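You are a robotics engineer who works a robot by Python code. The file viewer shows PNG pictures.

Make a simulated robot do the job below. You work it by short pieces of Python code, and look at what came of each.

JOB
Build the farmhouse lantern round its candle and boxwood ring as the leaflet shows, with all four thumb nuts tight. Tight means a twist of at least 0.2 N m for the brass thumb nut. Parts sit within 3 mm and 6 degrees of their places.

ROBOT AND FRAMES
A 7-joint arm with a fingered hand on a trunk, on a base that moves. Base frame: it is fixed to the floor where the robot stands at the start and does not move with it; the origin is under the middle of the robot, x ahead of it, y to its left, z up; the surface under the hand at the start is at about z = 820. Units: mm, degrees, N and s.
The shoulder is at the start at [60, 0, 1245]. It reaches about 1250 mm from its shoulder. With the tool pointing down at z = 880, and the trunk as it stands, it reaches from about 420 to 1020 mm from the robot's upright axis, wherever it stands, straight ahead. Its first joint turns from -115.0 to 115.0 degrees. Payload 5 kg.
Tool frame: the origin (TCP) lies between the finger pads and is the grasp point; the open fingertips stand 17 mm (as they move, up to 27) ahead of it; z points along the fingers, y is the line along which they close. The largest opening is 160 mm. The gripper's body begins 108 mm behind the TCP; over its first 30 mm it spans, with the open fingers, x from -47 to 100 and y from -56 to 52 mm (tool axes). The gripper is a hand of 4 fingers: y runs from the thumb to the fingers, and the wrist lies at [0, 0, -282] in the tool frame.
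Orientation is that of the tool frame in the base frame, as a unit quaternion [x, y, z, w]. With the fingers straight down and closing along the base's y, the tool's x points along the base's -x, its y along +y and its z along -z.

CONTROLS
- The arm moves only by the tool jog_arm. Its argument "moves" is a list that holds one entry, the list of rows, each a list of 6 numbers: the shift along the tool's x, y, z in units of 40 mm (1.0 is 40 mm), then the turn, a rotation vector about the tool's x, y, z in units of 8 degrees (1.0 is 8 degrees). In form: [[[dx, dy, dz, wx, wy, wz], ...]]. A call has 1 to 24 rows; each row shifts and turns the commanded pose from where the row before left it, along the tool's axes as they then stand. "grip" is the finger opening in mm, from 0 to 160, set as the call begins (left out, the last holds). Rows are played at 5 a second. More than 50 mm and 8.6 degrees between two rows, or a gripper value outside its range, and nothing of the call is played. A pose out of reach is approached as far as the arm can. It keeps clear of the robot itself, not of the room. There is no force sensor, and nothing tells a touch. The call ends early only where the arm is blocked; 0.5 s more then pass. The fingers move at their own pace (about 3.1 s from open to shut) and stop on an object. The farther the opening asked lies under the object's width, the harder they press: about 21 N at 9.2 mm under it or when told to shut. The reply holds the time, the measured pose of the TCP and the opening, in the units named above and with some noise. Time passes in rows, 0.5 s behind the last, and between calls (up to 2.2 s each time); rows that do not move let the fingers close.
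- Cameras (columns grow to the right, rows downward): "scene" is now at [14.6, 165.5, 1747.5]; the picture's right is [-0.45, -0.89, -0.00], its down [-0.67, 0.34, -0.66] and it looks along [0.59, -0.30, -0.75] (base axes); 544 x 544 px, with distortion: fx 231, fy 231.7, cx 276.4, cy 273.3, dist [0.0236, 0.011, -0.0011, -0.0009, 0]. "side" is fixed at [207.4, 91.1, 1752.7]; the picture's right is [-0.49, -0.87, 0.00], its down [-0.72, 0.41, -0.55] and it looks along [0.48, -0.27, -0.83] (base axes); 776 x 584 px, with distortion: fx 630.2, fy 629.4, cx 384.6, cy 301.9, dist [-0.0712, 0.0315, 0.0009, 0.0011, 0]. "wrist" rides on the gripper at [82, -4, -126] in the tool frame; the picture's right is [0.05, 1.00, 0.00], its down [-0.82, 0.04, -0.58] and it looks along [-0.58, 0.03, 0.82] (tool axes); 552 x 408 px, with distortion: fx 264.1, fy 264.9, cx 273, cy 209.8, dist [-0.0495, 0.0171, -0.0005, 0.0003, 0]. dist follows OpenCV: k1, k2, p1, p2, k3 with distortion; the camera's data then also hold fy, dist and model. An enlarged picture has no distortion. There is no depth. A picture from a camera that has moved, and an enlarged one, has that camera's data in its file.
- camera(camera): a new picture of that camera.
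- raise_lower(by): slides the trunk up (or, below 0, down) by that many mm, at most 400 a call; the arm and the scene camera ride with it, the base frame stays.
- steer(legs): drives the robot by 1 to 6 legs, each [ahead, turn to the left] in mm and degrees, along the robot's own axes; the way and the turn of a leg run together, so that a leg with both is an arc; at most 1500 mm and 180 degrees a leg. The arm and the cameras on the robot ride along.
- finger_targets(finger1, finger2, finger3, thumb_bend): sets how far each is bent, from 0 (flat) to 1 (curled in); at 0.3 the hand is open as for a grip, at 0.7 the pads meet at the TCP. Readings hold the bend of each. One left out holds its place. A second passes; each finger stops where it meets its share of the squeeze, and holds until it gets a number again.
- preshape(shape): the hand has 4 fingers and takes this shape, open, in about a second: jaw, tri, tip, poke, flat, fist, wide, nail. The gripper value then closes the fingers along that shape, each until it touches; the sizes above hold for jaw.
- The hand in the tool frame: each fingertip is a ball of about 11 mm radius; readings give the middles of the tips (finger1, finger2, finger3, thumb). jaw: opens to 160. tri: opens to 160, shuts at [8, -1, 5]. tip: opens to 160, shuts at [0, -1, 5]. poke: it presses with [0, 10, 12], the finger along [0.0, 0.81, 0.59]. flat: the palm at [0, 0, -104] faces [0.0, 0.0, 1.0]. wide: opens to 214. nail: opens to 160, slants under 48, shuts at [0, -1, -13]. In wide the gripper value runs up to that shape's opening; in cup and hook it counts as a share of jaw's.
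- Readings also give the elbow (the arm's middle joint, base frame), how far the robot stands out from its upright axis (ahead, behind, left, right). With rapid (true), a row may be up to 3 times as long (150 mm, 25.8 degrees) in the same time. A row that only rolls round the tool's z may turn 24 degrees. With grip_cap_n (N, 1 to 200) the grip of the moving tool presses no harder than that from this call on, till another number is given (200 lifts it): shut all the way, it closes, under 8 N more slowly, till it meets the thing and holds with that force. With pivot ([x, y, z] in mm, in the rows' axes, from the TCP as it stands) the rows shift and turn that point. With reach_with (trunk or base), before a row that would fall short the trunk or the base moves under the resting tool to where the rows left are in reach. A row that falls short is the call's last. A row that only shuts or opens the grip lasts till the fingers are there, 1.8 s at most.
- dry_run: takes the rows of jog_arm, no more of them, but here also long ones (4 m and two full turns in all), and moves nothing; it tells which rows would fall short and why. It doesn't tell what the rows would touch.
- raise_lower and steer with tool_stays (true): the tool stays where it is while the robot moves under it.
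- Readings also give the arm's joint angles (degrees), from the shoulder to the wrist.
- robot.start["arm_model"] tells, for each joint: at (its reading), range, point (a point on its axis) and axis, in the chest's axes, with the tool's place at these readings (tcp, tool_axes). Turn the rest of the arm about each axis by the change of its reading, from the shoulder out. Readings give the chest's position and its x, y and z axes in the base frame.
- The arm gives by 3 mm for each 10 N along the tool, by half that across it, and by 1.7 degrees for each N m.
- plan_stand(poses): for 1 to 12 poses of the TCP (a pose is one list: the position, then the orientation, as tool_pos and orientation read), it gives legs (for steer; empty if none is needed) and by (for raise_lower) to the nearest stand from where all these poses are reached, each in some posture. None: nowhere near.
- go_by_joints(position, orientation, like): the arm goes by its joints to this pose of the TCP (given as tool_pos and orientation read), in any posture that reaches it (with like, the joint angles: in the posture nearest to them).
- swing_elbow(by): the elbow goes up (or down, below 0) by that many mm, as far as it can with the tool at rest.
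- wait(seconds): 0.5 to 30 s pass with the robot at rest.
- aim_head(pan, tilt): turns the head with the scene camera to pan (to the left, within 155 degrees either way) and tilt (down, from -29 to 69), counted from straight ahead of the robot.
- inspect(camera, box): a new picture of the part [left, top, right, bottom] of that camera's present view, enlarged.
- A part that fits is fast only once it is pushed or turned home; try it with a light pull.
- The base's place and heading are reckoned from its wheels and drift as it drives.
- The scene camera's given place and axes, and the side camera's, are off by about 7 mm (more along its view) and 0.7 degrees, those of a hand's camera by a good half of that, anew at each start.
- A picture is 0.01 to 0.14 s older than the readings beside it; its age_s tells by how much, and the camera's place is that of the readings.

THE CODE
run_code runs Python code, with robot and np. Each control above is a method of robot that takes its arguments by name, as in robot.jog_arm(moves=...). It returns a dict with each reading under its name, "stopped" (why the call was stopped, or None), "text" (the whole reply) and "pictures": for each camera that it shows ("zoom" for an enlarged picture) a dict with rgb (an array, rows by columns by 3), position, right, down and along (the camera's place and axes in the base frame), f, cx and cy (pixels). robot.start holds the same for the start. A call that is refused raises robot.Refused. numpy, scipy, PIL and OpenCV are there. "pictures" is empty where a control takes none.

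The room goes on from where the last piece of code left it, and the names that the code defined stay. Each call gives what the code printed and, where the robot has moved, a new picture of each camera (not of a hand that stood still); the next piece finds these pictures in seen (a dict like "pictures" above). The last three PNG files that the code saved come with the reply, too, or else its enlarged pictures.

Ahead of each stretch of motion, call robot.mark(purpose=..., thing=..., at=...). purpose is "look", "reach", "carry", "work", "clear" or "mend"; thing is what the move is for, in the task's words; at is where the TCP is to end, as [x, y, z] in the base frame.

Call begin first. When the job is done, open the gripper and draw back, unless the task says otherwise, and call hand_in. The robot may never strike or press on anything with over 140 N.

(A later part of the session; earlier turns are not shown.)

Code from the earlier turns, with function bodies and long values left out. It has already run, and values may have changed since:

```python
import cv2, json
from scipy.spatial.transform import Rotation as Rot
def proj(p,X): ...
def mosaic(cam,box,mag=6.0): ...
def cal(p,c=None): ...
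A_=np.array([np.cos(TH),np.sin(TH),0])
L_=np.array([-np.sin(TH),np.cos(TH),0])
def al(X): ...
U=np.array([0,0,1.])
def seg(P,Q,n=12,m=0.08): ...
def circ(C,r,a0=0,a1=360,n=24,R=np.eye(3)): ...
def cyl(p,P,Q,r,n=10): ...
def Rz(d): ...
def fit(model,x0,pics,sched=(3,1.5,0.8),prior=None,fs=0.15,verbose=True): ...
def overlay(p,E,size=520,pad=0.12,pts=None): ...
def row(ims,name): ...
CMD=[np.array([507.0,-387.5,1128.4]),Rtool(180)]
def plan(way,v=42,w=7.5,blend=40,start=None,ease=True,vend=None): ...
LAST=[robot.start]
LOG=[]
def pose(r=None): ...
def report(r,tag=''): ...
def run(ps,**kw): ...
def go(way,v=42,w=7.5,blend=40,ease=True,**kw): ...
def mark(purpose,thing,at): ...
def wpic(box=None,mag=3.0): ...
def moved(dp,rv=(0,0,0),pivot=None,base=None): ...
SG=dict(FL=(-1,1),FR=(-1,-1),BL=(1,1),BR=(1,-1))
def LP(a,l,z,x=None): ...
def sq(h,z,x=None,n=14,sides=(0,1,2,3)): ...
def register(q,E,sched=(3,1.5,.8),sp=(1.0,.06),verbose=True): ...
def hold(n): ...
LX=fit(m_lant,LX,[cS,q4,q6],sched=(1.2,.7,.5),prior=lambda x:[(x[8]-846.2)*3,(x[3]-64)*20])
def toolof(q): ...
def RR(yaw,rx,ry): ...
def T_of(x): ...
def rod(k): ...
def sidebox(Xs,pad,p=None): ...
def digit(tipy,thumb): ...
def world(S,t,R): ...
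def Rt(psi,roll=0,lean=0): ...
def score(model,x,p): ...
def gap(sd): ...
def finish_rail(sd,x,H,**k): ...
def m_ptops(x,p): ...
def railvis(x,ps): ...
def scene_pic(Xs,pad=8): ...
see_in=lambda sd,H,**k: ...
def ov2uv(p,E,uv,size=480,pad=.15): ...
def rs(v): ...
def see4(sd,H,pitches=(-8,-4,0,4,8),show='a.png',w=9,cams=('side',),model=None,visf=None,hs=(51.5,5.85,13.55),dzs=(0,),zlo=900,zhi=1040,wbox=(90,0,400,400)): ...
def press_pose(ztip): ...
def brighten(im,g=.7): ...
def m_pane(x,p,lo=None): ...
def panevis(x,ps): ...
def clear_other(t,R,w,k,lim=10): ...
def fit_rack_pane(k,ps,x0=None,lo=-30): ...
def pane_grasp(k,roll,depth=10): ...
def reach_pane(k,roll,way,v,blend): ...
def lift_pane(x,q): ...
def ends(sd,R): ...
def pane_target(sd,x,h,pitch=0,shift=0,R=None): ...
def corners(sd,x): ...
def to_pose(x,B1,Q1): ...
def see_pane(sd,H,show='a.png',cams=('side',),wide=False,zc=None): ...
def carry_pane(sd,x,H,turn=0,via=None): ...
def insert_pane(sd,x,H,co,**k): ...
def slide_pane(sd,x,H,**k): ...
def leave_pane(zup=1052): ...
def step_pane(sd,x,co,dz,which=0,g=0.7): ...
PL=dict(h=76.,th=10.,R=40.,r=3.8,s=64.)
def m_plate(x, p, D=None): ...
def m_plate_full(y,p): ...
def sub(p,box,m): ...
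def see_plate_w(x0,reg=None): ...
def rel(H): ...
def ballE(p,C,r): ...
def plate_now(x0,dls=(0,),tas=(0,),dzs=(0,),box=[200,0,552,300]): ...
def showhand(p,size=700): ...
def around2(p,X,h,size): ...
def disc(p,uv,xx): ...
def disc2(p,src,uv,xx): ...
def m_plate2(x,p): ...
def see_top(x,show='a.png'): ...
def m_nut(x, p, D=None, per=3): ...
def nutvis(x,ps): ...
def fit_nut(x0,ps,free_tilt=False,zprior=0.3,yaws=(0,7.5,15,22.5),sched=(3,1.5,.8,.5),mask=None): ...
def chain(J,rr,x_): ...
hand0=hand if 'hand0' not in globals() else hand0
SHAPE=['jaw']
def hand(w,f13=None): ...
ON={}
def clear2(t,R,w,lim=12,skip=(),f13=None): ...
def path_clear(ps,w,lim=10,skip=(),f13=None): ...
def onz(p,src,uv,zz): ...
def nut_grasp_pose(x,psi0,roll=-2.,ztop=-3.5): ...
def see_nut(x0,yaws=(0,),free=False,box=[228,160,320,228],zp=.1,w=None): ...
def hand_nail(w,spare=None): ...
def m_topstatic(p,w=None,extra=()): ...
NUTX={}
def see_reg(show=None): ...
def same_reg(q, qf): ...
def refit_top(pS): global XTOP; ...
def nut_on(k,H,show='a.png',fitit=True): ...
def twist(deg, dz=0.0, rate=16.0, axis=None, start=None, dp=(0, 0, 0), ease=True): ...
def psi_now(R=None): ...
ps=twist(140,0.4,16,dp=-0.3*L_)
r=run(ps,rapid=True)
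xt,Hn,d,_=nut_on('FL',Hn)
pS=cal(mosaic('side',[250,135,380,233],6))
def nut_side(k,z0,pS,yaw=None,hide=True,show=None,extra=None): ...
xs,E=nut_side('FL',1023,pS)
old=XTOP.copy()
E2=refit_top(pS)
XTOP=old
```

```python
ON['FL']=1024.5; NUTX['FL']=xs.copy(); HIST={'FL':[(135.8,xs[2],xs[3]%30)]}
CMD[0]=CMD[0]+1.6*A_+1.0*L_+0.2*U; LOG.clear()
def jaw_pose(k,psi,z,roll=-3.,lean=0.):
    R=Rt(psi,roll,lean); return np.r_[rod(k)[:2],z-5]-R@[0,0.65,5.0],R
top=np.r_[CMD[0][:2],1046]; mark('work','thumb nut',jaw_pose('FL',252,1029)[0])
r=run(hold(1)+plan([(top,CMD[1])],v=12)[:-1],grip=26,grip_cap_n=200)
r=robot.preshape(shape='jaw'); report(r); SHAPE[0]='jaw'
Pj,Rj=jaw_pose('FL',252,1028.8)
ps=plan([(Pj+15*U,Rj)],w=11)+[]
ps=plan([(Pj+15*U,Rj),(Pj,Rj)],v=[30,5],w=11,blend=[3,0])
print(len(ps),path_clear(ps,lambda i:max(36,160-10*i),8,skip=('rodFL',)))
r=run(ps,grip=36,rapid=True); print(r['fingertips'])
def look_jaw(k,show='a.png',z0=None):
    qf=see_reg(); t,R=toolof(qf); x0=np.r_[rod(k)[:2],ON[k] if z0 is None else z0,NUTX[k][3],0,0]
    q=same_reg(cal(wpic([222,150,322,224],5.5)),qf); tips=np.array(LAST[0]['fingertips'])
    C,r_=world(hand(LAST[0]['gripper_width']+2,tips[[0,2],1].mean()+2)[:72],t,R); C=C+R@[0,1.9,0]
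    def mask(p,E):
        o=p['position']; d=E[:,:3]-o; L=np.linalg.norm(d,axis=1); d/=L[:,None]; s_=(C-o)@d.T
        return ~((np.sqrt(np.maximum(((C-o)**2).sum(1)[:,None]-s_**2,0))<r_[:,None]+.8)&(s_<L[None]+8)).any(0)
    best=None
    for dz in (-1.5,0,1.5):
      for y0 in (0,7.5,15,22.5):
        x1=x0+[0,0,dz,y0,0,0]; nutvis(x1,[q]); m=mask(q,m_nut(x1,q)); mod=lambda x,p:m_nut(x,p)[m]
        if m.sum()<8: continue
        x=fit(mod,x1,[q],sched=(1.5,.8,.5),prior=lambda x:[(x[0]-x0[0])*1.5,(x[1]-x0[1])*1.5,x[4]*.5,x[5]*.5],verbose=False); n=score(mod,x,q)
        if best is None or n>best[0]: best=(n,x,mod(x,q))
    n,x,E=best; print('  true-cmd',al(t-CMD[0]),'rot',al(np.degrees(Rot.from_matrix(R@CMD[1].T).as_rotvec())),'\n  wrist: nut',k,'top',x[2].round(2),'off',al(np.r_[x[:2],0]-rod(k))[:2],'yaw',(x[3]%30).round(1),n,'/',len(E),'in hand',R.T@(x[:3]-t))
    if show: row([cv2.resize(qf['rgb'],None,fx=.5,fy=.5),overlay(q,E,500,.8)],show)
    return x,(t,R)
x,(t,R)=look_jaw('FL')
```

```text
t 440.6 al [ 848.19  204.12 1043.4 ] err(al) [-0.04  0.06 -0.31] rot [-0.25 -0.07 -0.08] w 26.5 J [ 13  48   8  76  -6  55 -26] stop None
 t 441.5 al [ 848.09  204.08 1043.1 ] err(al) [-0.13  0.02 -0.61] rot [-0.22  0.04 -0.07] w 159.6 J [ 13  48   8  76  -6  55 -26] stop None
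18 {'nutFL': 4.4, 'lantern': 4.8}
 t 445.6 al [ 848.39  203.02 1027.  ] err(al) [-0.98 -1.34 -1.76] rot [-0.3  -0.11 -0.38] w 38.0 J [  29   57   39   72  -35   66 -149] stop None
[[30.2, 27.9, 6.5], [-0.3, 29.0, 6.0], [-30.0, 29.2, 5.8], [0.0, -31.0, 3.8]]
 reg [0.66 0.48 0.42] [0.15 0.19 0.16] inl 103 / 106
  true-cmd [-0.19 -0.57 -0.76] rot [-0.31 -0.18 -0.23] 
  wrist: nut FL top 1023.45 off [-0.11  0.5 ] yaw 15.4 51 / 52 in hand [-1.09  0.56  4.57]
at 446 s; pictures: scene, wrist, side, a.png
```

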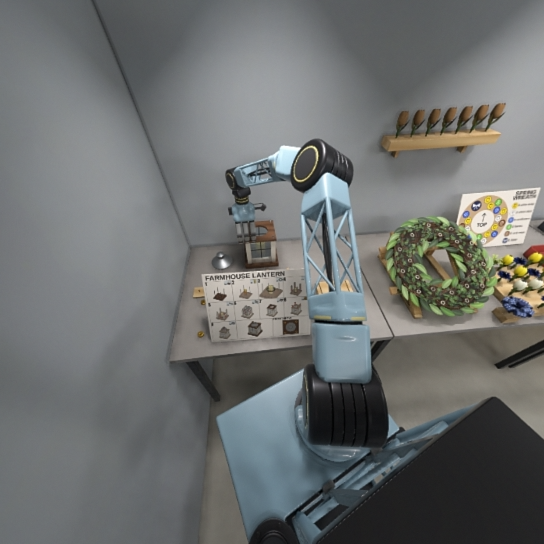

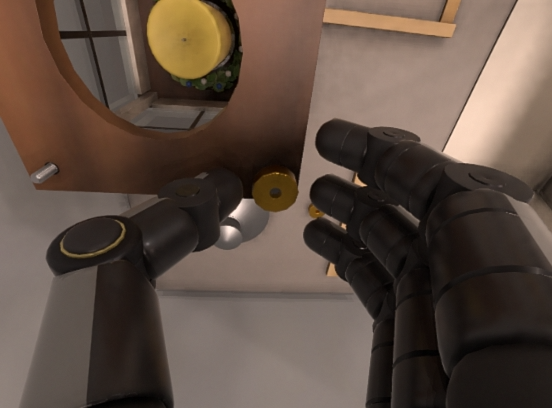

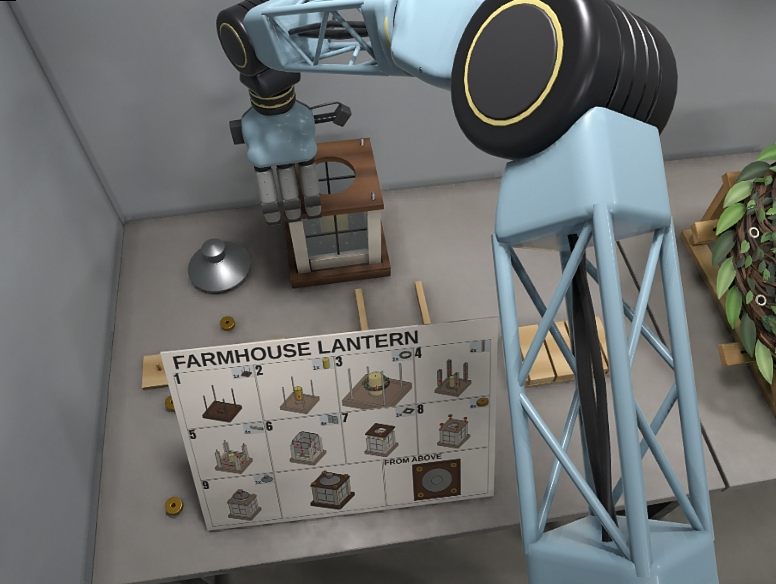

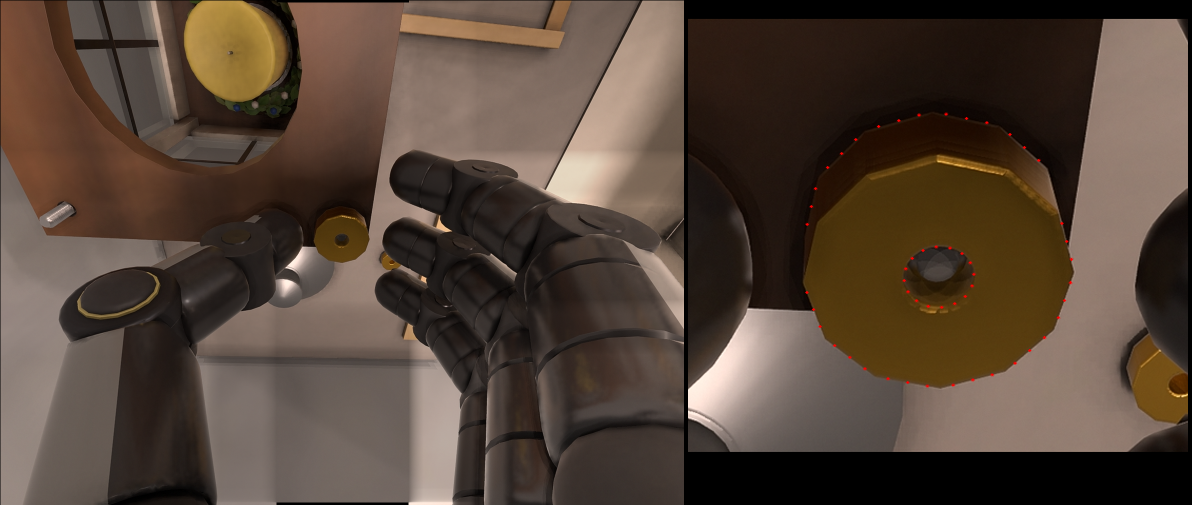

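```python
CMD[0]=CMD[0]+(-0.2*A_-0.5*L_-0.7*U)
def stroke(k,p0,p1,z,feed,cap,wopen=35,rate=22,back=True,zback=None,gw=14,settle=3):
    P0,R0=jaw_pose(k,p0,z)
    pre=[(CMD[0]+(P0-CMD[0])*f,R0) for f in np.minimum(1,np.arange(1,settle+1)/2)]
    ps=pre+twist(p0-p1,-feed,rate,axis=rod(k),start=(P0,R0))
    r1=run(ps,rapid=True,grip=gw,grip_cap_n=cap); print('   tips',r1['fingertips'])
    if back: return r1,wind_back(k,p0,p1,z if zback is None else zback,wopen,rate)
    return r1
def wind_back(k,p0,p1,z,wopen=35,rate=22):
    P1,R1=jaw_pose(k,p1,z); ps=hold(1)+twist(p1-p0,z-CMD[0][2]+(P1[2]-z),rate+1.5,axis=rod(k))
    return run(ps,rapid=True,grip=wopen)
r1=stroke('FL',252,-73,1028.2,1.0,10,back=False)
x,(t,R)=look_jaw('FL','b.png')
r2=wind_back('FL',252,-73,1028.0)
x,(t,R)=look_jaw('FL')
```

```text
t 451.1 al [ 849.26  204.96 1026.4 ] err(al) [ 0.07  0.09 -0.76] rot [ 0.09 -0.1  -0.24] w 16.5 J [-12  56 -36  72  31  64 137] stop None
   tips [[29.3, 15.3, 5.0], [0.0, 21.4, 7.5], [-29.7, 16.3, 6.0], [0.0, -20.9, 3.7]]
 reg [ 2.13 -0.23  0.15] [0.36 0.62 0.17] inl 67 / 78
  true-cmd [1.1  0.83 1.15] rot [ 0.46  0.49 -0.02] 
  wrist: nut FL top 1023.48 off [-0.43 -0.02] yaw 26.6 42 / 43 in hand [-0.22  2.37  4.97]
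 t 456.8 al [ 849.17  205.46 1027.6 ] err(al) [-0.21  1.1  -0.36] rot [-0.01 -0.3  -0.23] w 34.8 J [  28   57   38   71  -34   66 -150] stop None
 reg [ 0.1   0.89 -0.11] [-0.06  0.16  0.14] inl 88 / 102
  true-cmd [1.16 1.28 0.8 ] rot [-0.12 -0.14 -0.16] 
  wrist: nut FL top 1022.51 off [-0.07  0.85] yaw 26.8 52 / 52 in hand [0.36 1.84 6.36]
at 457 s; pictures: scene, wrist, side, b.png, a.png
```

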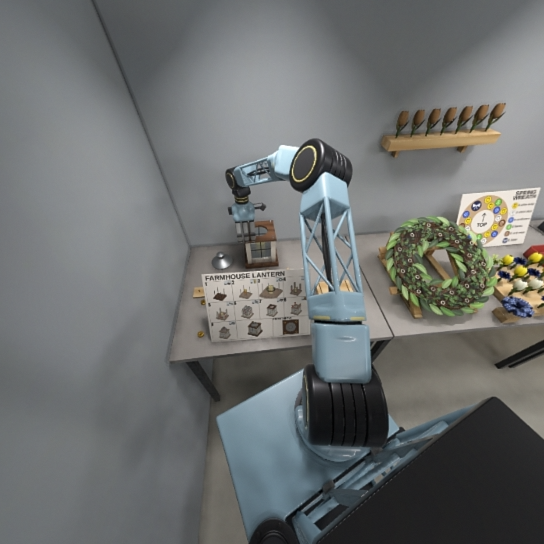

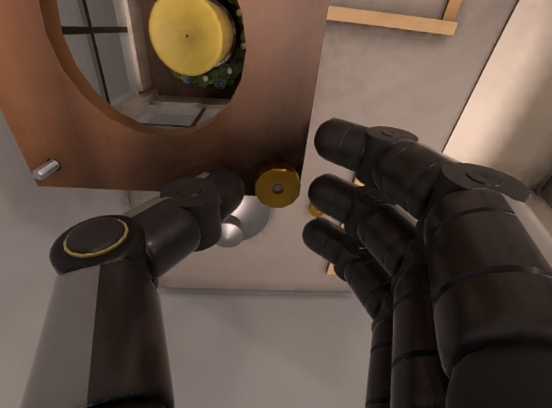

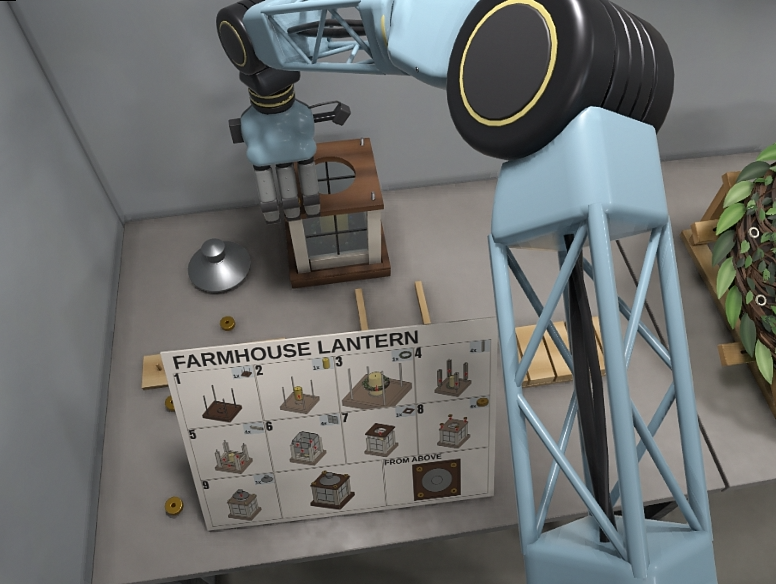

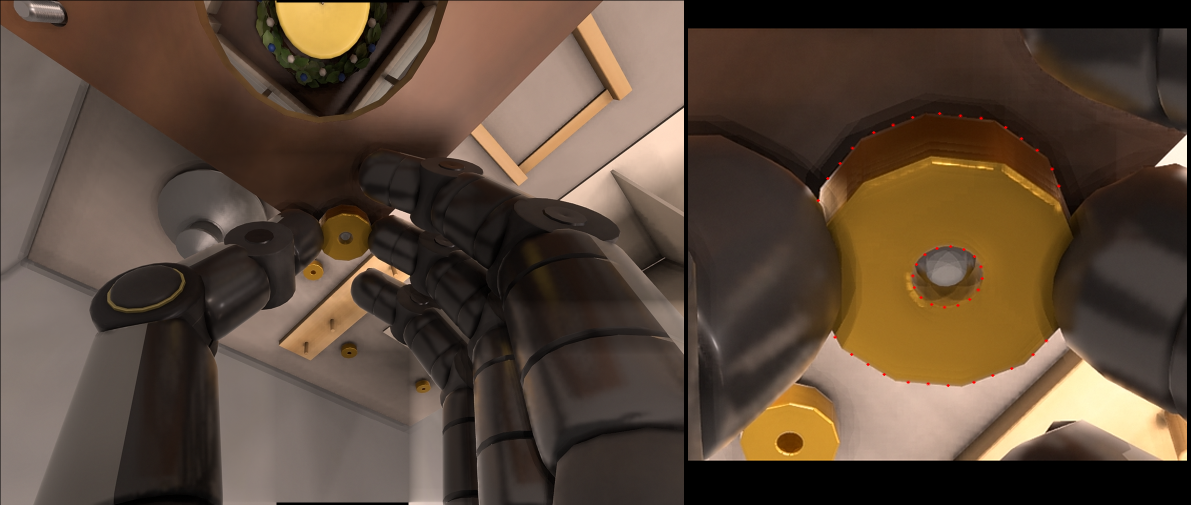

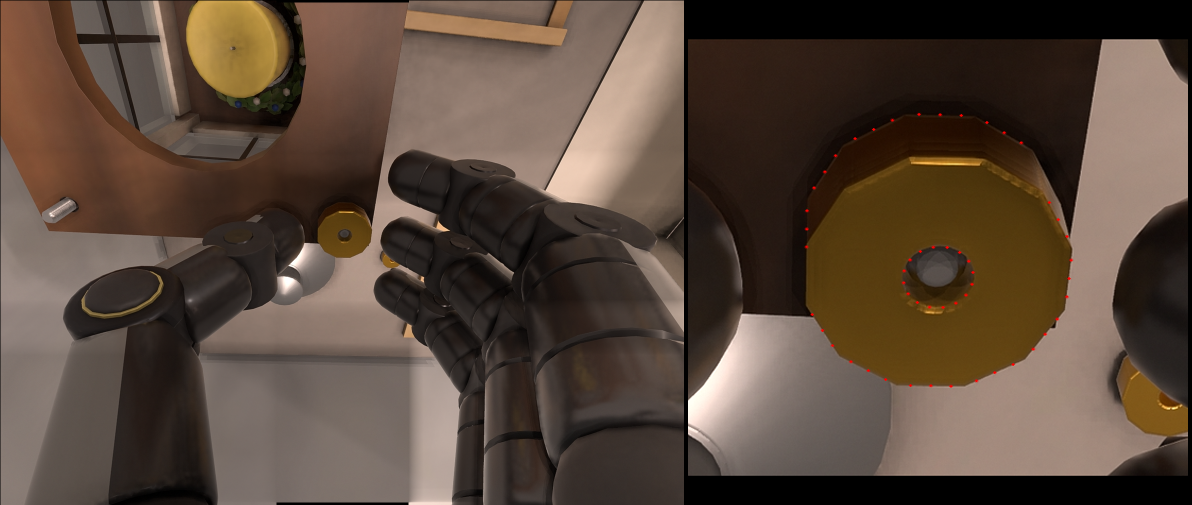

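```python
def hand_spheres(t,R):
    tips=np.array(LAST[0]['fingertips']); w=LAST[0]['gripper_width']
    if SHAPE[0]=='jaw':
        S=[(x_,y,z,r) for i,x_ in enumerate((30,0,-30)) for y,z,r in digit(tips[i,1],False)]+[(0,y,z,r+2) for y,z,r in digit(tips[3,1],True)]
        S=np.vstack([np.array(S)+[0,1.9,0,0],hand0(0)[72:]])
    else: S=hand(w)
    return world(S,t,R)
def nut_height(k,p,t,R,z0,yaws=(0,7.5,15,22.5),dzs=(-2,0,2),margin=.8):
    C,r_=hand_spheres(t,R); o=p['position']
    keep=np.linalg.norm(C-o,axis=1)>45; C,r_=C[keep],r_[keep]
    def mask(E):
        d=E[:,:3]-o; L=np.linalg.norm(d,axis=1); d/=L[:,None]; s_=(C-o)@d.T
        return ~((np.sqrt(np.maximum(((C-o)**2).sum(1)[:,None]-s_**2,0))<r_[:,None]+margin)&(s_<L[None]+8)).any(0)
    def full(x,p):
        T=np.r_[x[:2],1021.9]; return np.vstack([m_nut(np.r_[x[:4],0,0],p),circ(T,2,n=16)])
    best=None; r0=rod(k)
    for dz in dzs:
      for y0 in yaws:
        x1=np.r_[r0[:2],z0+dz,y0]; nutvis(np.r_[x1,0,0],[p]); E=full(x1,p); m=mask(E)
        if x1[2]<1021.4: m[36:52]=False
        if x1[2]>1021.9:
            v=o-E[52:,:3]; hit=E[52:,:3]+v*((x1[2]-.3-1021.9)/v[:,2])[:,None]; m[52:]&=np.linalg.norm(hit[:,:2]-r0[:2],axis=1)<3.0
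        if m.sum()<8: continue
        mod=lambda x,p:full(x,p)[m]
        x=fit(mod,x1,[p],sched=(1.2,.7,.4),prior=lambda x:[(x[0]-r0[0])*.5,(x[1]-r0[1])*.5],verbose=False); n=score(mod,x,p)
        if best is None or n>best[0]: best=(n,x,mod(x,p),m[52:].sum())
    if best is None: print('  nut hidden in',p['cam']); return None,None
    n,x,E,nt=best; print(' ',p['cam'],'nut',k,'top',x[2].round(2),'off',al(np.r_[x[:2],0]-r0)[:2],'yaw',(x[3]%30).round(1),n,'/',len(E),'tip pts',nt); return np.r_[x,0,0],E
def look(k,show='a.png',side=False,z0=None):
    qf=see_reg(); t,R=toolof(qf); z0=ON[k] if z0 is None else z0
    pw=cal(dict(seen['wrist'],cam='wrist')); X=R.T@(np.r_[rod(k)[:2],z0-3]-t); tw,Rw=toolof(pw); u=proj(pw,tw+Rw@X)
    q=same_reg(cal(wpic([u[0]-46,u[1]-34,u[0]+46,u[1]+34],6)),qf); x,E=nut_height(k,q,t,R,z0); ims=[cv2.resize(qf['rgb'],None,fx=.5,fy=.5)]
    if x is not None: ims.append(overlay(q,E,450,.8))
    print('  true-cmd',al(t-CMD[0]),'rot',al(np.degrees(Rot.from_matrix(R@CMD[1].T).as_rotvec())))
    xs=None
    if side:
        pS=cal(mosaic('side',sidebox([rod(k)],30),6)); xs,Es=nut_height(k,pS,t,R,z0)
        if xs is not None: ims.append(overlay(pS,Es,450,.8))
    if show: row(ims,show)
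    return x,xs,(t,R)
x,xs,(t,R)=look('FL',z0=1023.3); ON['FL']=x[2]; NUTX['FL']=x
```

```text
reg [ 0.11  0.89 -0.11] [-0.06  0.16  0.14] inl 88 / 102
  wrist nut FL top 1023.55 off [0.03 0.29] yaw 24.9 65 / 68 tip pts 16
  true-cmd [1.16 1.27 0.81] rot [-0.12 -0.14 -0.16]
at 457 s; pictures: a.png
```

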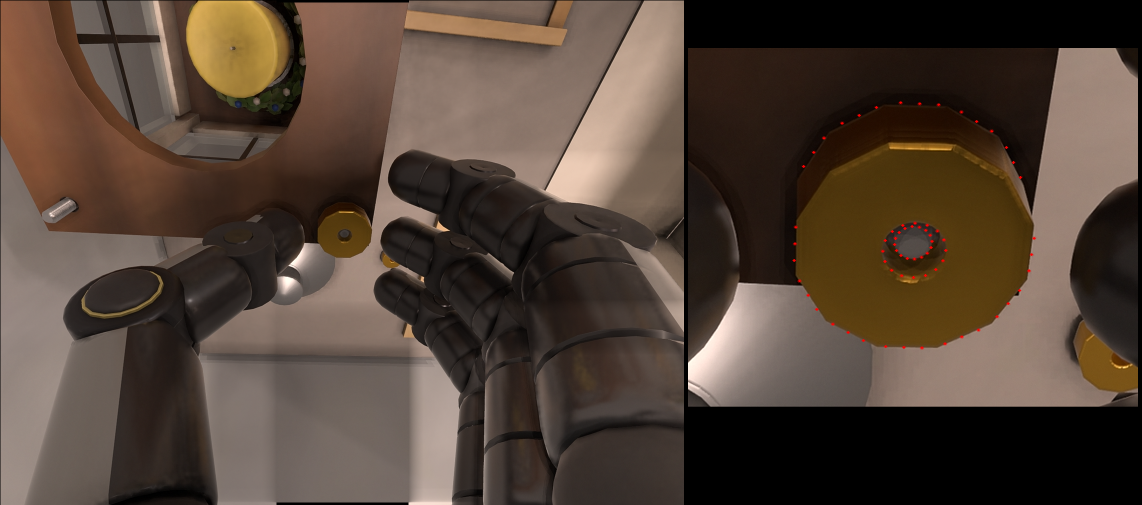

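```python
CMD[0]=CMD[0]+(0.8*A_+0.8*L_+0.5*U)
TH=np.array([0,-91.1,4.5])
def thumb_pose(k,ang,ztop,R,rho=15.5,press=0.,th=None):
    th=TH if th is None else th; c=np.r_[rod(k)[:2],ztop+10.35-press]+rho*np.array([np.cos(np.radians(ang)),np.sin(np.radians(ang)),0]); return c-R@th,R
Ro=Rt(250,-4); a0=-20
Ph=thumb_pose('FL',a0,ON['FL'],Ro,press=-3)
ps=plan([(CMD[0]+14*U,CMD[1]),Ph],v=[7,6.5],w=2,blend=5); print(len(ps),path_clear(ps,lambda i:min(160,35+10.4*max(0,i)),6))
mark('work','thumb nut',Ph[0]); r=run(ps,grip=160); print(r['fingertips'])
x,xs,(t,R)=look('FL',side=True); th=np.array(r['fingertips'][3])+[0,1.9,0]; print('thumb centre - nut top',al(t+R@th-np.r_[rod('FL')[:2],ON['FL']]))
```

```text
16 {'nutFL': 2.6}
 t 460.4 al [ 774.84  202.1  1047.8 ] err(al) [ 1.42 -0.9   0.06] rot [ 0.05 -0.12 -0.36] w 159.1 J [  32   49   40   86  -32   61 -144] stop None
[[30.1, 90.0, 5.8], [0.4, 90.0, 6.1], [-30.0, 89.6, 6.2], [0.1, -92.7, 3.2]]
 reg [ 0.14 -0.31  2.52] [-0.23  0.54  0.13] inl 58 / 59
  wrist nut FL top 1023.83 off [-0.08  0.19] yaw 27.4 59 / 63 tip pts 16
  true-cmd [ 1.11 -0.48  2.26] rot [-0.14  0.33 -0.23]
  side nut FL top 1023.56 off [-0.01  0.14] yaw 20.0 10 / 10 tip pts 0
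thumb centre - nut top [16.35 -0.7  16.41]
at 460 s; pictures: scene, wrist, side, a.png
```

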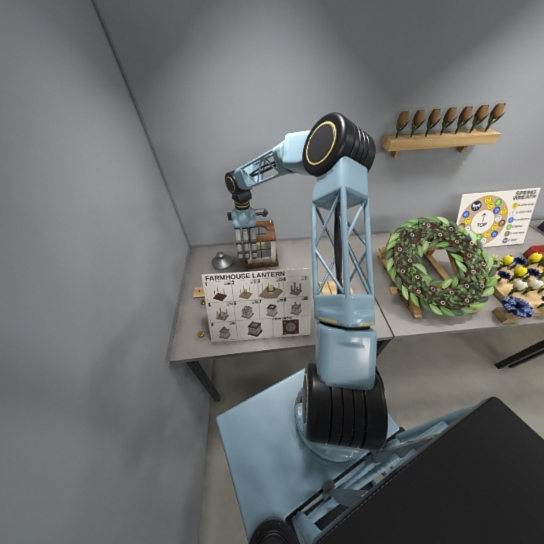

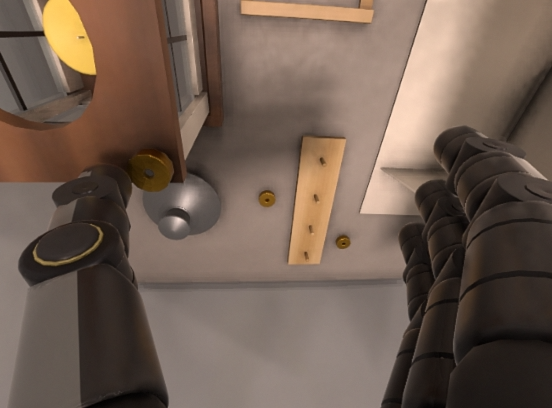

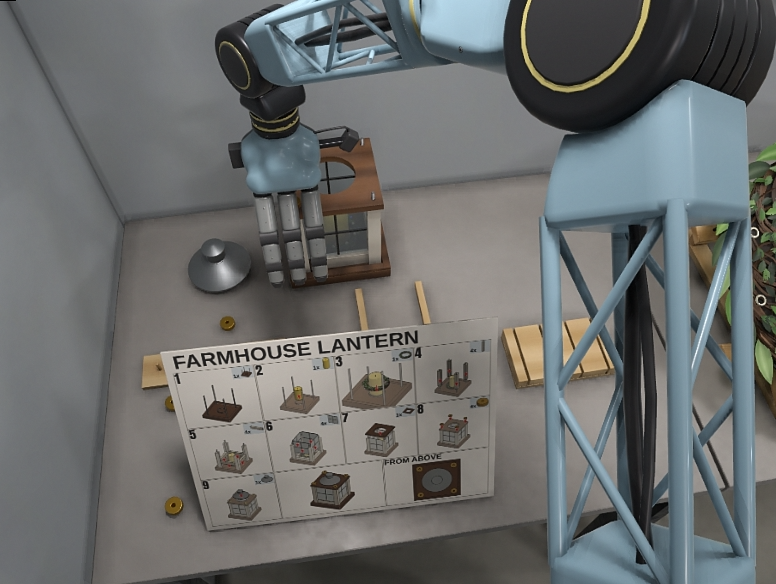

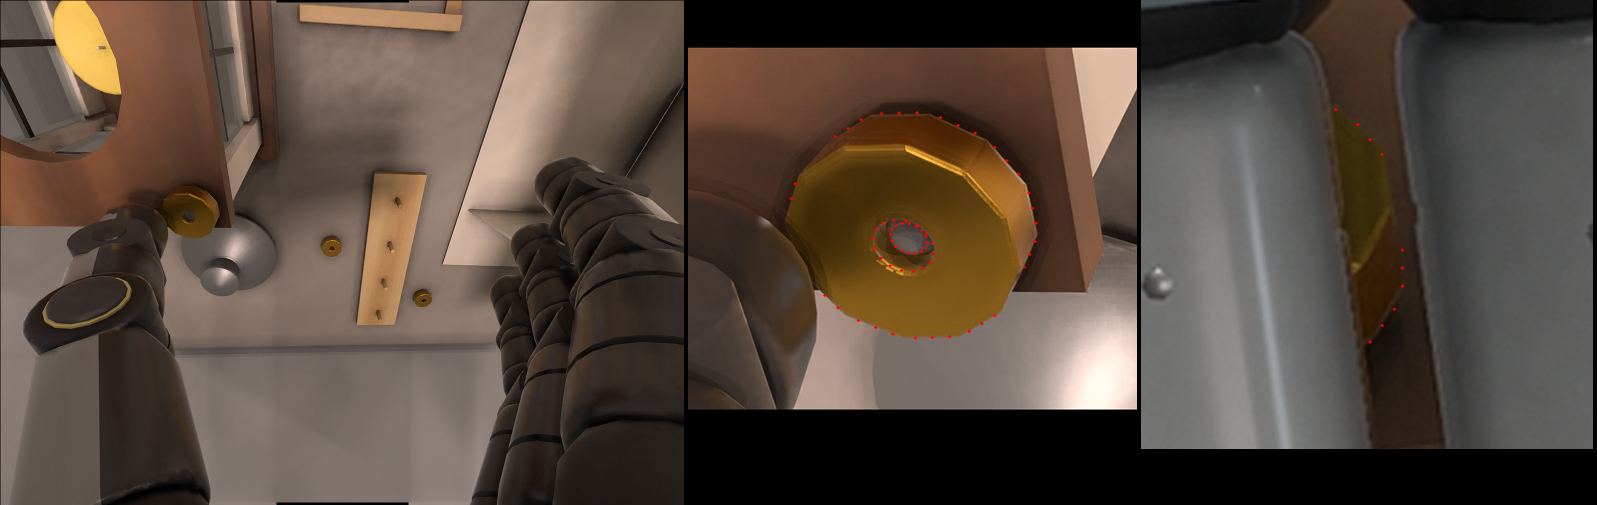

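```python
CMD[0]=CMD[0]+(0.8*A_-0.6*L_+1.0*U)
def orbit(k,R,a0,turns,z0,press,lead=1.15,n=18,rho=15.5,zmin=1017.7,touch=2):
    ps=[]; P0=thumb_pose(k,a0,z0,R,rho,press)[0]
    for i in range(1,touch+1): ps.append((CMD[0]+(P0-CMD[0])*i/touch,R))
    N=int(round(turns*n))
    for i in range(1,N+1):
        f=turns*i/N; ps.append(thumb_pose(k,a0-360*f,max(zmin,z0-lead*f),R,rho,press))
    return ps
r=run(orbit('FL',Ro,a0,2,ON['FL'],3.5,touch=3)); print(r['fingertips'])
x,xs,(t,R)=look('FL',z0=ON['FL']-1.2); th=np.array(r['fingertips'][3])+[0,1.9,0]; print('thumb centre - nut top',al(t+R@th-x[:3]))
```

```text
t 469.3 al [ 772.81  202.93 1038.4 ] err(al) [-0.61 -0.08 -0.54] rot [ 0.17 -0.34 -0.3 ] w 159.2 J [  32   50   40   86  -33   60 -144] stop None
[[30.1, 90.0, 5.8], [0.4, 90.0, 6.1], [-30.0, 89.6, 6.2], [0.3, -96.5, 3.2]]
 reg [3.15 1.25 3.7 ] [-0.37  1.12 -0.19] inl 47 / 51
  wrist nut FL top 1022.23 off [0.49 1.07] yaw 0.9 58 / 59 tip pts 16
  true-cmd [-0.48  0.33  3.63] rot [-0.14  0.66 -0.29]
thumb centre - nut top [18.   -1.22  9.47]
at 469 s; pictures: scene, wrist, side, a.png
```

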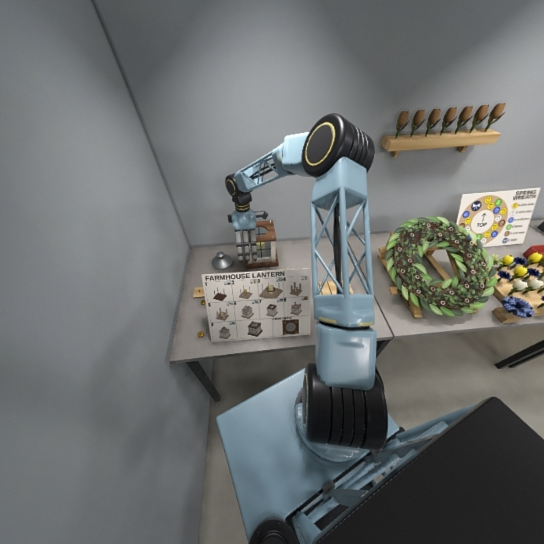

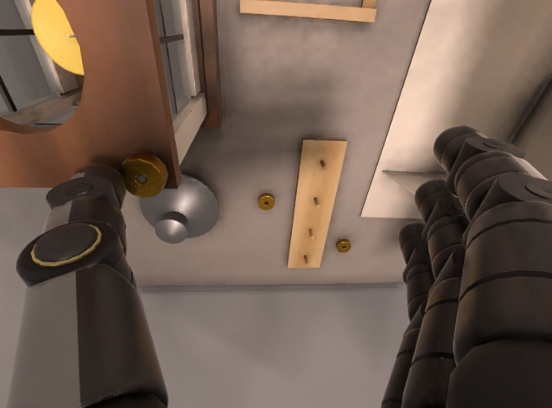

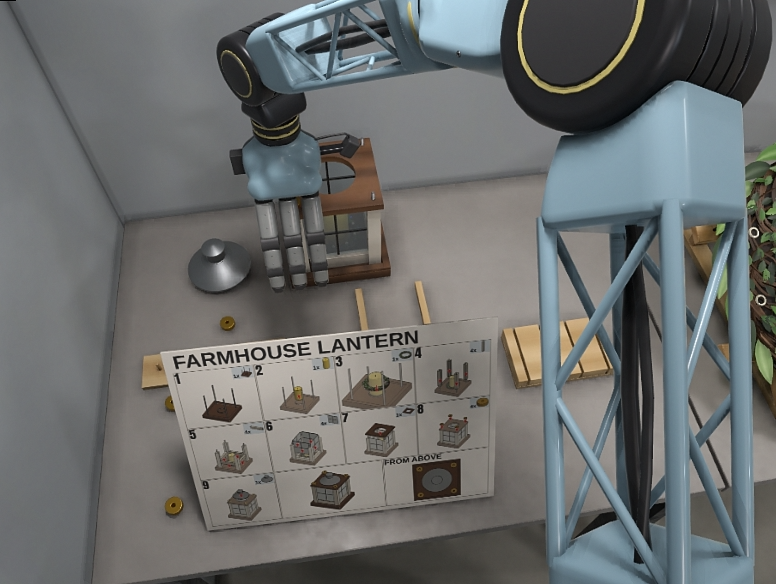

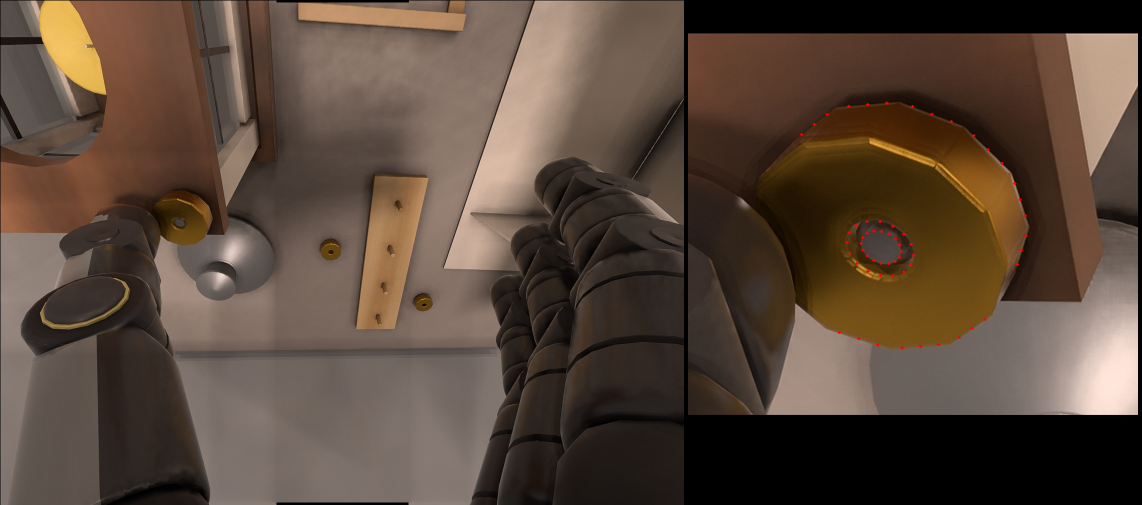

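```python
def check_lantern(show='a.png'):
    pS=cal(mosaic('side',[265,128,395,295],6)); t,R=pose(); C,r_=hand_spheres(t,R); o=pS['position']
    def vis(E):
        d=E[:,:3]-o; d/=np.linalg.norm(d,axis=1)[:,None]; s_=(C-o)@d.T
        return ~(np.sqrt(np.maximum(((C-o)**2).sum(1)[:,None]-s_**2,0))<r_[:,None]+4).any(0)
    E1=m_plate2(XTOP,pS); v=vis(E1); v[96:136]=False; Eb=np.vstack([sq(LX[6],LX[5],n=24,sides=(0,)),seg(LP(-LX[6],-LX[6],LX[5]),LP(20,-LX[6],LX[5]),12),seg(LP(-LX[6],LX[6],LX[5]),LP(20,LX[6],LX[5]),12)]); E=np.vstack([E1[v],Eb[vis(Eb)]]); c0=LP(0,0,821.3)
    def mod(y,p):
        D=RR(*y[2:5]); return np.c_[(E[:,:3]-c0)@D.T+c0+np.r_[y[:2],0],E[:,3:]@D.T]
    y=fit(mod,np.zeros(5),[pS],sched=(2.5,1.2,.6)); print('  lantern shift',al(np.r_[y[:2],0])[:2],'yaw',y[2].round(2),'tilt',al(np.r_[y[3:5],0])[:2])
    if show: row([overlay(pS,mod(y,pS),800,.1)],show)
    return y
y=check_lantern()
```

```text
side found 76 / 80 inl 76 med 0.04
  lantern shift [0.09 0.19] yaw 0.03 tilt [ 0.06 -0.01]
at 469 s; pictures: a.png
```

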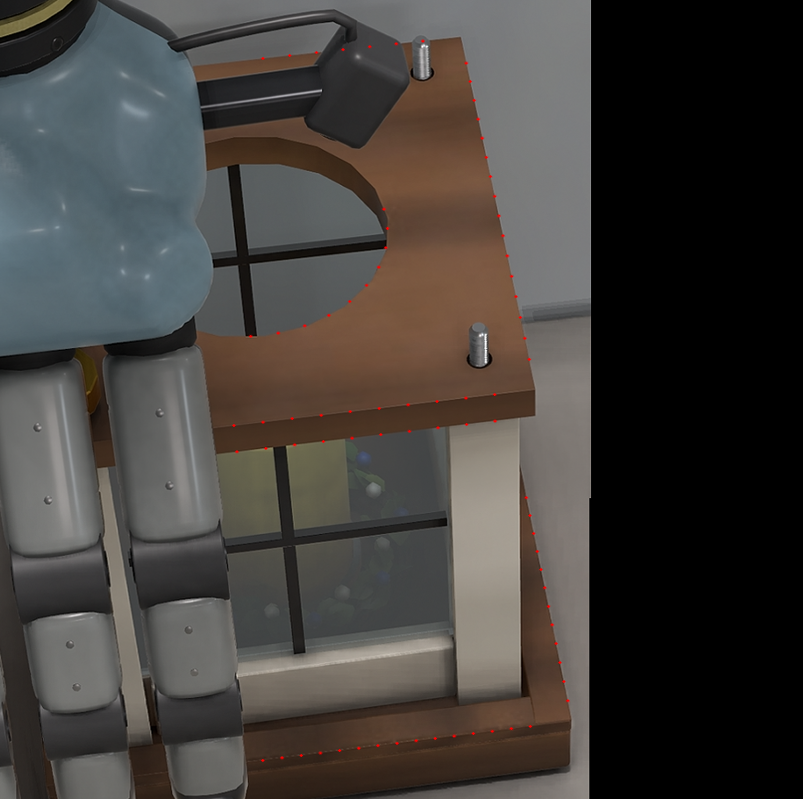

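```python
def m_topstatic(p,w=None,extra=()):
    B,Q=T_of(XTOP); h=PL['h']; c=[(-h,h),(-h,-h),(h,-h),(h,h)]; v=Q.T@(p['position']-B); vis=[v[0]<-h-15,v[1]<-h-15,v[0]>h+15,v[1]>h+15]
    E=[m_plate(XTOP,p)[:96]]
    for i in range(4):
        if vis[i]: E+=[seg(B+Q@np.r_[c[i],-11.9],B+Q@np.r_[c[(i+1)%4],-11.9],12),sq(LX[6],LX[5],n=16,sides=(i,))]
    for k in SG:
        if k not in ON: E+= [circ(rod(k),2,n=10),cyl(p,rod(k)-2*U,rod(k)-12*U,3,6),circ(np.r_[rod(k)[:2],XTOP[2]],3.83,n=8)]
    E=np.vstack(E); t,R=toolof(p)
    if p['cam']=='wrist':
        C,r_=hand_spheres(t,R); o=p['position']; keep=np.linalg.norm(C-o,axis=1)>45; keep[72:]=False if SHAPE[0]=='jaw' else keep[72:]; C,r_=C[keep],r_[keep]
        for k in ON: C=np.vstack([C,np.r_[rod(k)[:2],ON[k]-5]]); r_=np.r_[r_,14]
        d=E[:,:3]-o; L=np.linalg.norm(d,axis=1); d/=L[:,None]; s_=(C-o)@d.T
        E=E[~((np.sqrt(np.maximum(((C-o)**2).sum(1)[:,None]-s_**2,0))<r_[:,None]+1)&(s_<L[None])&(s_>0)).any(0)]
    return E
def see_reg(show=None):
    qf=cal(wpic([0,0,552,408],2.5)); E=m_topstatic(qf); qf=register(qf,E,sched=(3,1.5,.8,.5),sp=(1.2,.04)); qf['E']=E; return qf
x,xs,(t,R)=look('FL',None,z0=1022.2); ON['FL']=x[2]
r=run(orbit('FL',Ro,a0,3,ON['FL'],4.3,lead=1.0,rho=14,touch=1,n=16)); print(r['fingertips'])
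x,xs,(t,R)=look('FL',z0=ON['FL']-2.5); th=np.array(r['fingertips'][3])+[0,1.9,0]; print('thumb centre - nut top',al(t+R@th-x[:3]))
```

```text
reg [1.42 0.29 0.12] [-0.05  0.13 -0.  ] inl 43 / 45
  wrist nut FL top 1022.33 off [ 0.03 -0.07] yaw 2.1 57 / 59 tip pts 16
  true-cmd [-0.4  -0.01  0.24] rot [ 0.18 -0.33 -0.1 ]
 t 480.6 al [ 772.51  204.53 1035.5 ] err(al) [ 0.6   1.55 -0.73] rot [-0.01 -0.63  0.05] w 159.2 J [  32   50   40   87  -33   59 -144] stop None
[[30.1, 90.0, 5.8], [0.4, 90.0, 6.1], [-30.0, 89.6, 6.2], [-0.7, -97.0, 1.8]]
 reg [0.65 0.58 0.32] [-0.    0.01  0.01] inl 36 / 42
  wrist nut FL top 1020.83 off [0.37 0.35] yaw 17.7 56 / 59 tip pts 16
  true-cmd [ 0.65  1.93 -0.28] rot [-0.08 -0.54  0.2 ]
thumb centre - nut top [18.51  2.92  7.57]
at 481 s; pictures: scene, wrist, side, a.png
```

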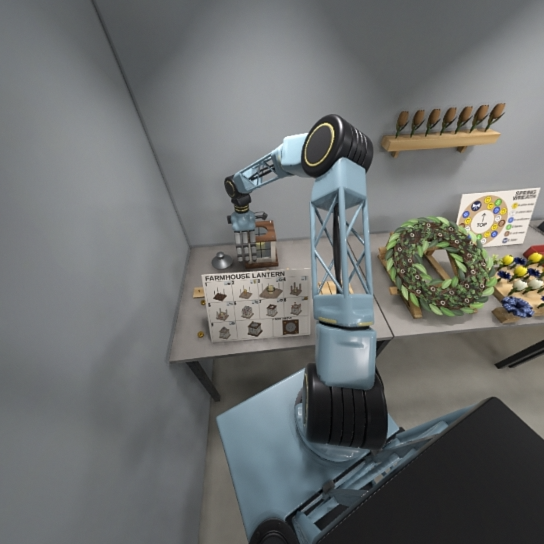

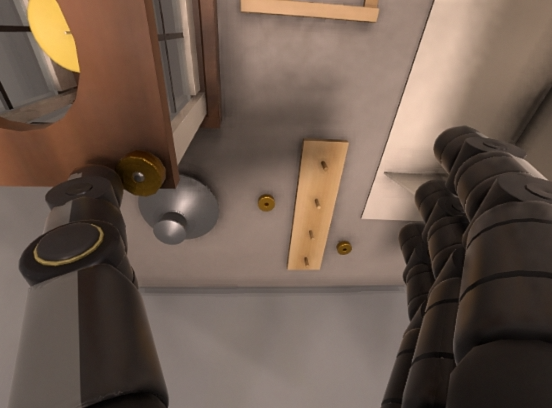

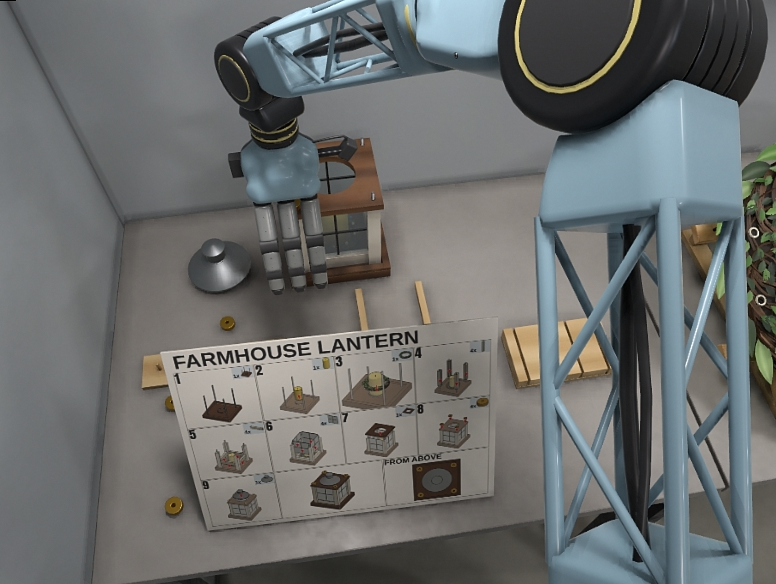

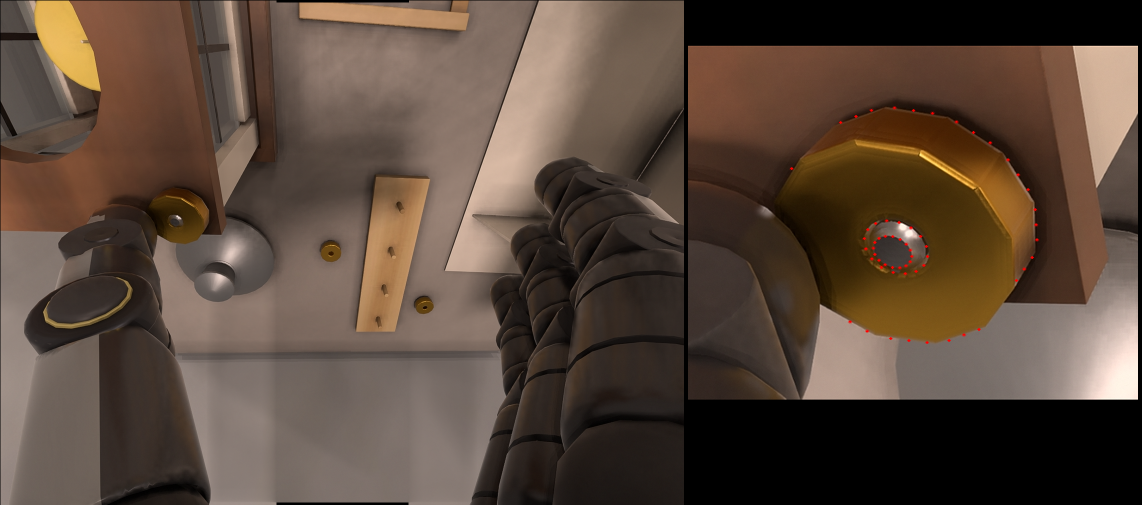

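```python
ON['FL']=x[2]
def side_pose(k,ang,R,zc=1020.2,ry=21.5,rx=23.,cy=1.5):
    ey=R[:,1]*[1,1,0]; ey/=np.linalg.norm(ey); ex=np.cross(ey,-U)   # tool y and x, level
    d=np.array([np.cos(np.radians(ang)),np.sin(np.radians(ang)),0]); c=np.r_[rod(k)[:2],zc]+ey*(cy+ry*(d@ey))+ex*rx*(d@ex); return c-R@TH,R
def side_orbit(k,R,a0,turns,n=18,**kw):
    N=int(round(turns*n)); return [side_pose(k,a0-360*turns*i/N,R,**kw) for i in range(1,N+1)]
P0=side_pose('FL',a0,Ro); out=side_pose('FL',a0,Ro,ry=24.5)
ps=[((CMD[0]+out[0])/2+2*U,Ro),out,P0]+side_orbit('FL',Ro,a0,1)
r=run(ps); print(r['fingertips'])
x,xs,(t,R)=look('FL',z0=ON['FL']-1.2); th=np.array(r['fingertips'][3])+[0,1.9,0]; print('thumb centre - nut top',al(t+R@th-x[:3]))
y=check_lantern(None)
```

```text
t 485.3 al [ 776.87  204.06 1029.9 ] err(al) [-1.04  0.98 -1.14] rot [-0.09 -0.15  0.21] w 158.9 J [  32   51   39   85  -33   60 -144] stop None
[[30.1, 90.0, 5.8], [0.4, 90.0, 6.1], [-30.0, 89.6, 6.2], [-0.3, -93.7, 2.6]]
 reg [ 0.32 -0.48  0.99] [-0.09  0.24  0.  ] inl 38 / 42
  wrist nut FL top 1020.85 off [0.47 0.62] yaw 10.4 57 / 59 tip pts 16
  true-cmd [ 0.71  0.85 -0.08] rot [-0.2  -0.07  0.11]
thumb centre - nut top [21.06  1.04  1.22]
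  side found 80 / 82 inl 79 med 0.05
  lantern shift [0.3  0.28] yaw -0.06 tilt [ 0.12 -0.09]
at 485 s; pictures: scene, wrist, side, a.png
```

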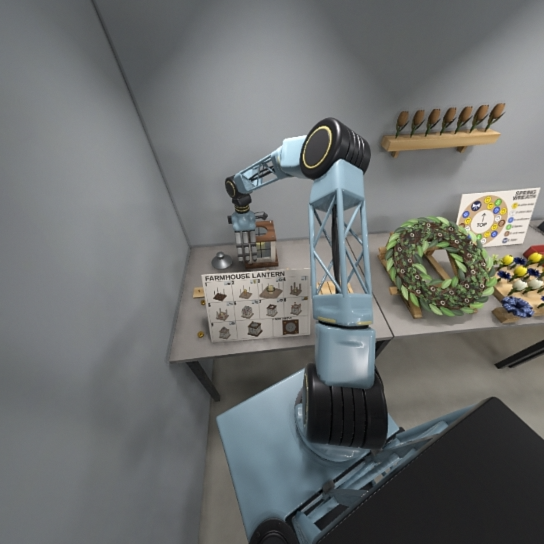

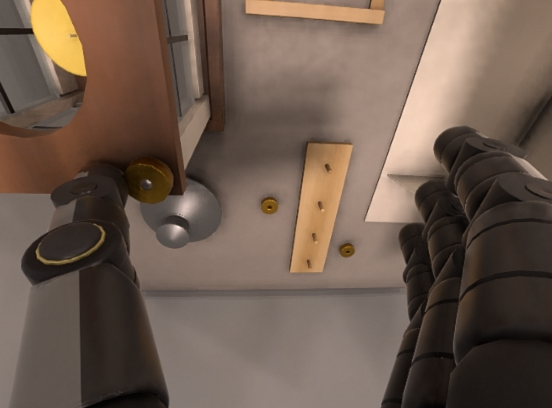

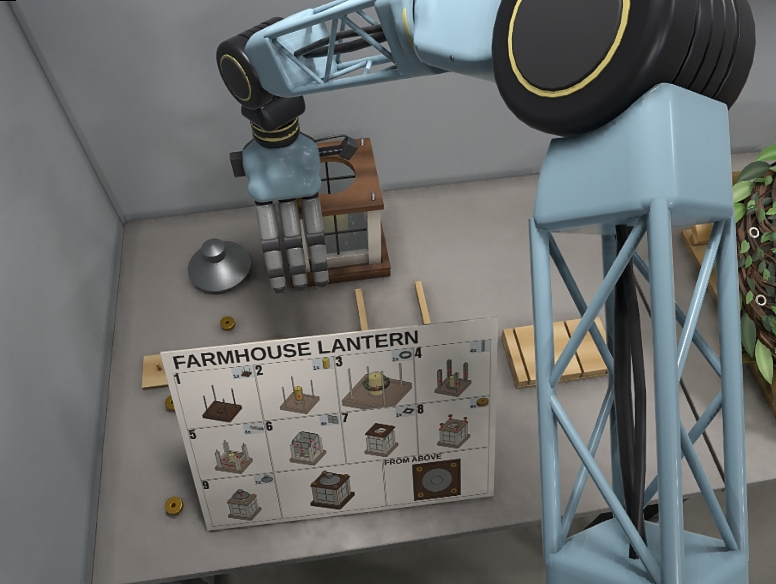

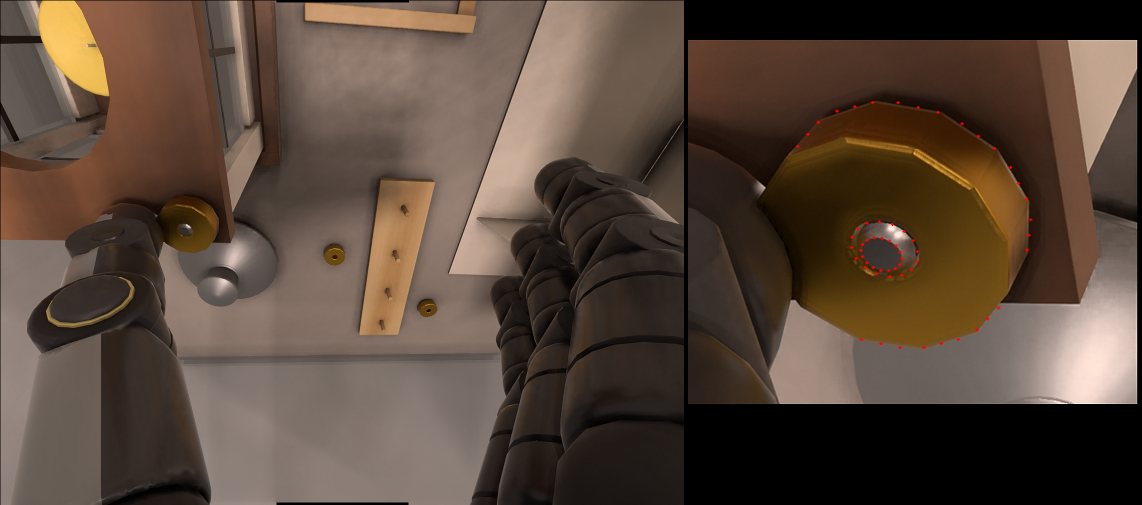

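```python
def top_pose(k,ang,ztop,R,press,rho=14.,ky=0.8):
    ey=R[:,1]*[1,1,0]; ey/=np.linalg.norm(ey); p,_=thumb_pose(k,ang,ztop,R,rho,press); return p+ey*ky*max(press,0),R
def top_orbit(k,R,a0,turns,z0,press,lead=1.0,n=16,zmin=1017.7,**kw):
    N=int(round(turns*n)); return [top_pose(k,a0-360*turns*i/N,max(zmin,z0-lead*turns*i/N),R,press,**kw) for i in range(1,N+1)]
z0=ON['FL']
ps=[(CMD[0]+6*U+1*A_,Ro),top_pose('FL',a0,z0,Ro,-1.5,rho=18),top_pose('FL',a0,z0,Ro,-.5),top_pose('FL',a0,z0,Ro,4),top_pose('FL',a0,z0,Ro,8)]+top_orbit('FL',Ro,a0,2,z0,8)
r=run(ps); print(r['fingertips'])
x,xs,(t,R)=look('FL',z0=ON['FL']-1.8); th=np.array(r['fingertips'][3])+[0,1.9,0]; print('thumb centre - nut top',al(t+R@th-x[:3]))
y=check_lantern(None)
```

```text
t 493.7 al [ 763.42  203.39 1034.6 ] err(al) [-2.1   0.53  2.57] rot [-0.07 -1.55  0.31] w 159.5 J [  32   49   40   89  -34   58 -143] stop None
[[30.1, 90.0, 5.8], [0.4, 90.0, 6.1], [-30.0, 89.6, 6.2], [0.0, -101.5, 1.6]]
 reg [-0.08  0.38  2.11] [-0.01  0.02  0.  ] inl 38 / 42
  wrist nut FL top 1020.83 off [0.71 0.78] yaw 25.1 41 / 41 tip pts 16
  true-cmd [-0.48  1.39  4.31] rot [ 0.01 -1.68  0.29]
thumb centre - nut top [15.29  1.41  9.88]
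  side found 78 / 79 inl 77 med 0.05
  lantern shift [0.51 0.2 ] yaw -0.12 tilt [ 0.19 -0.18]
at 494 s; pictures: scene, wrist, side, a.png
```

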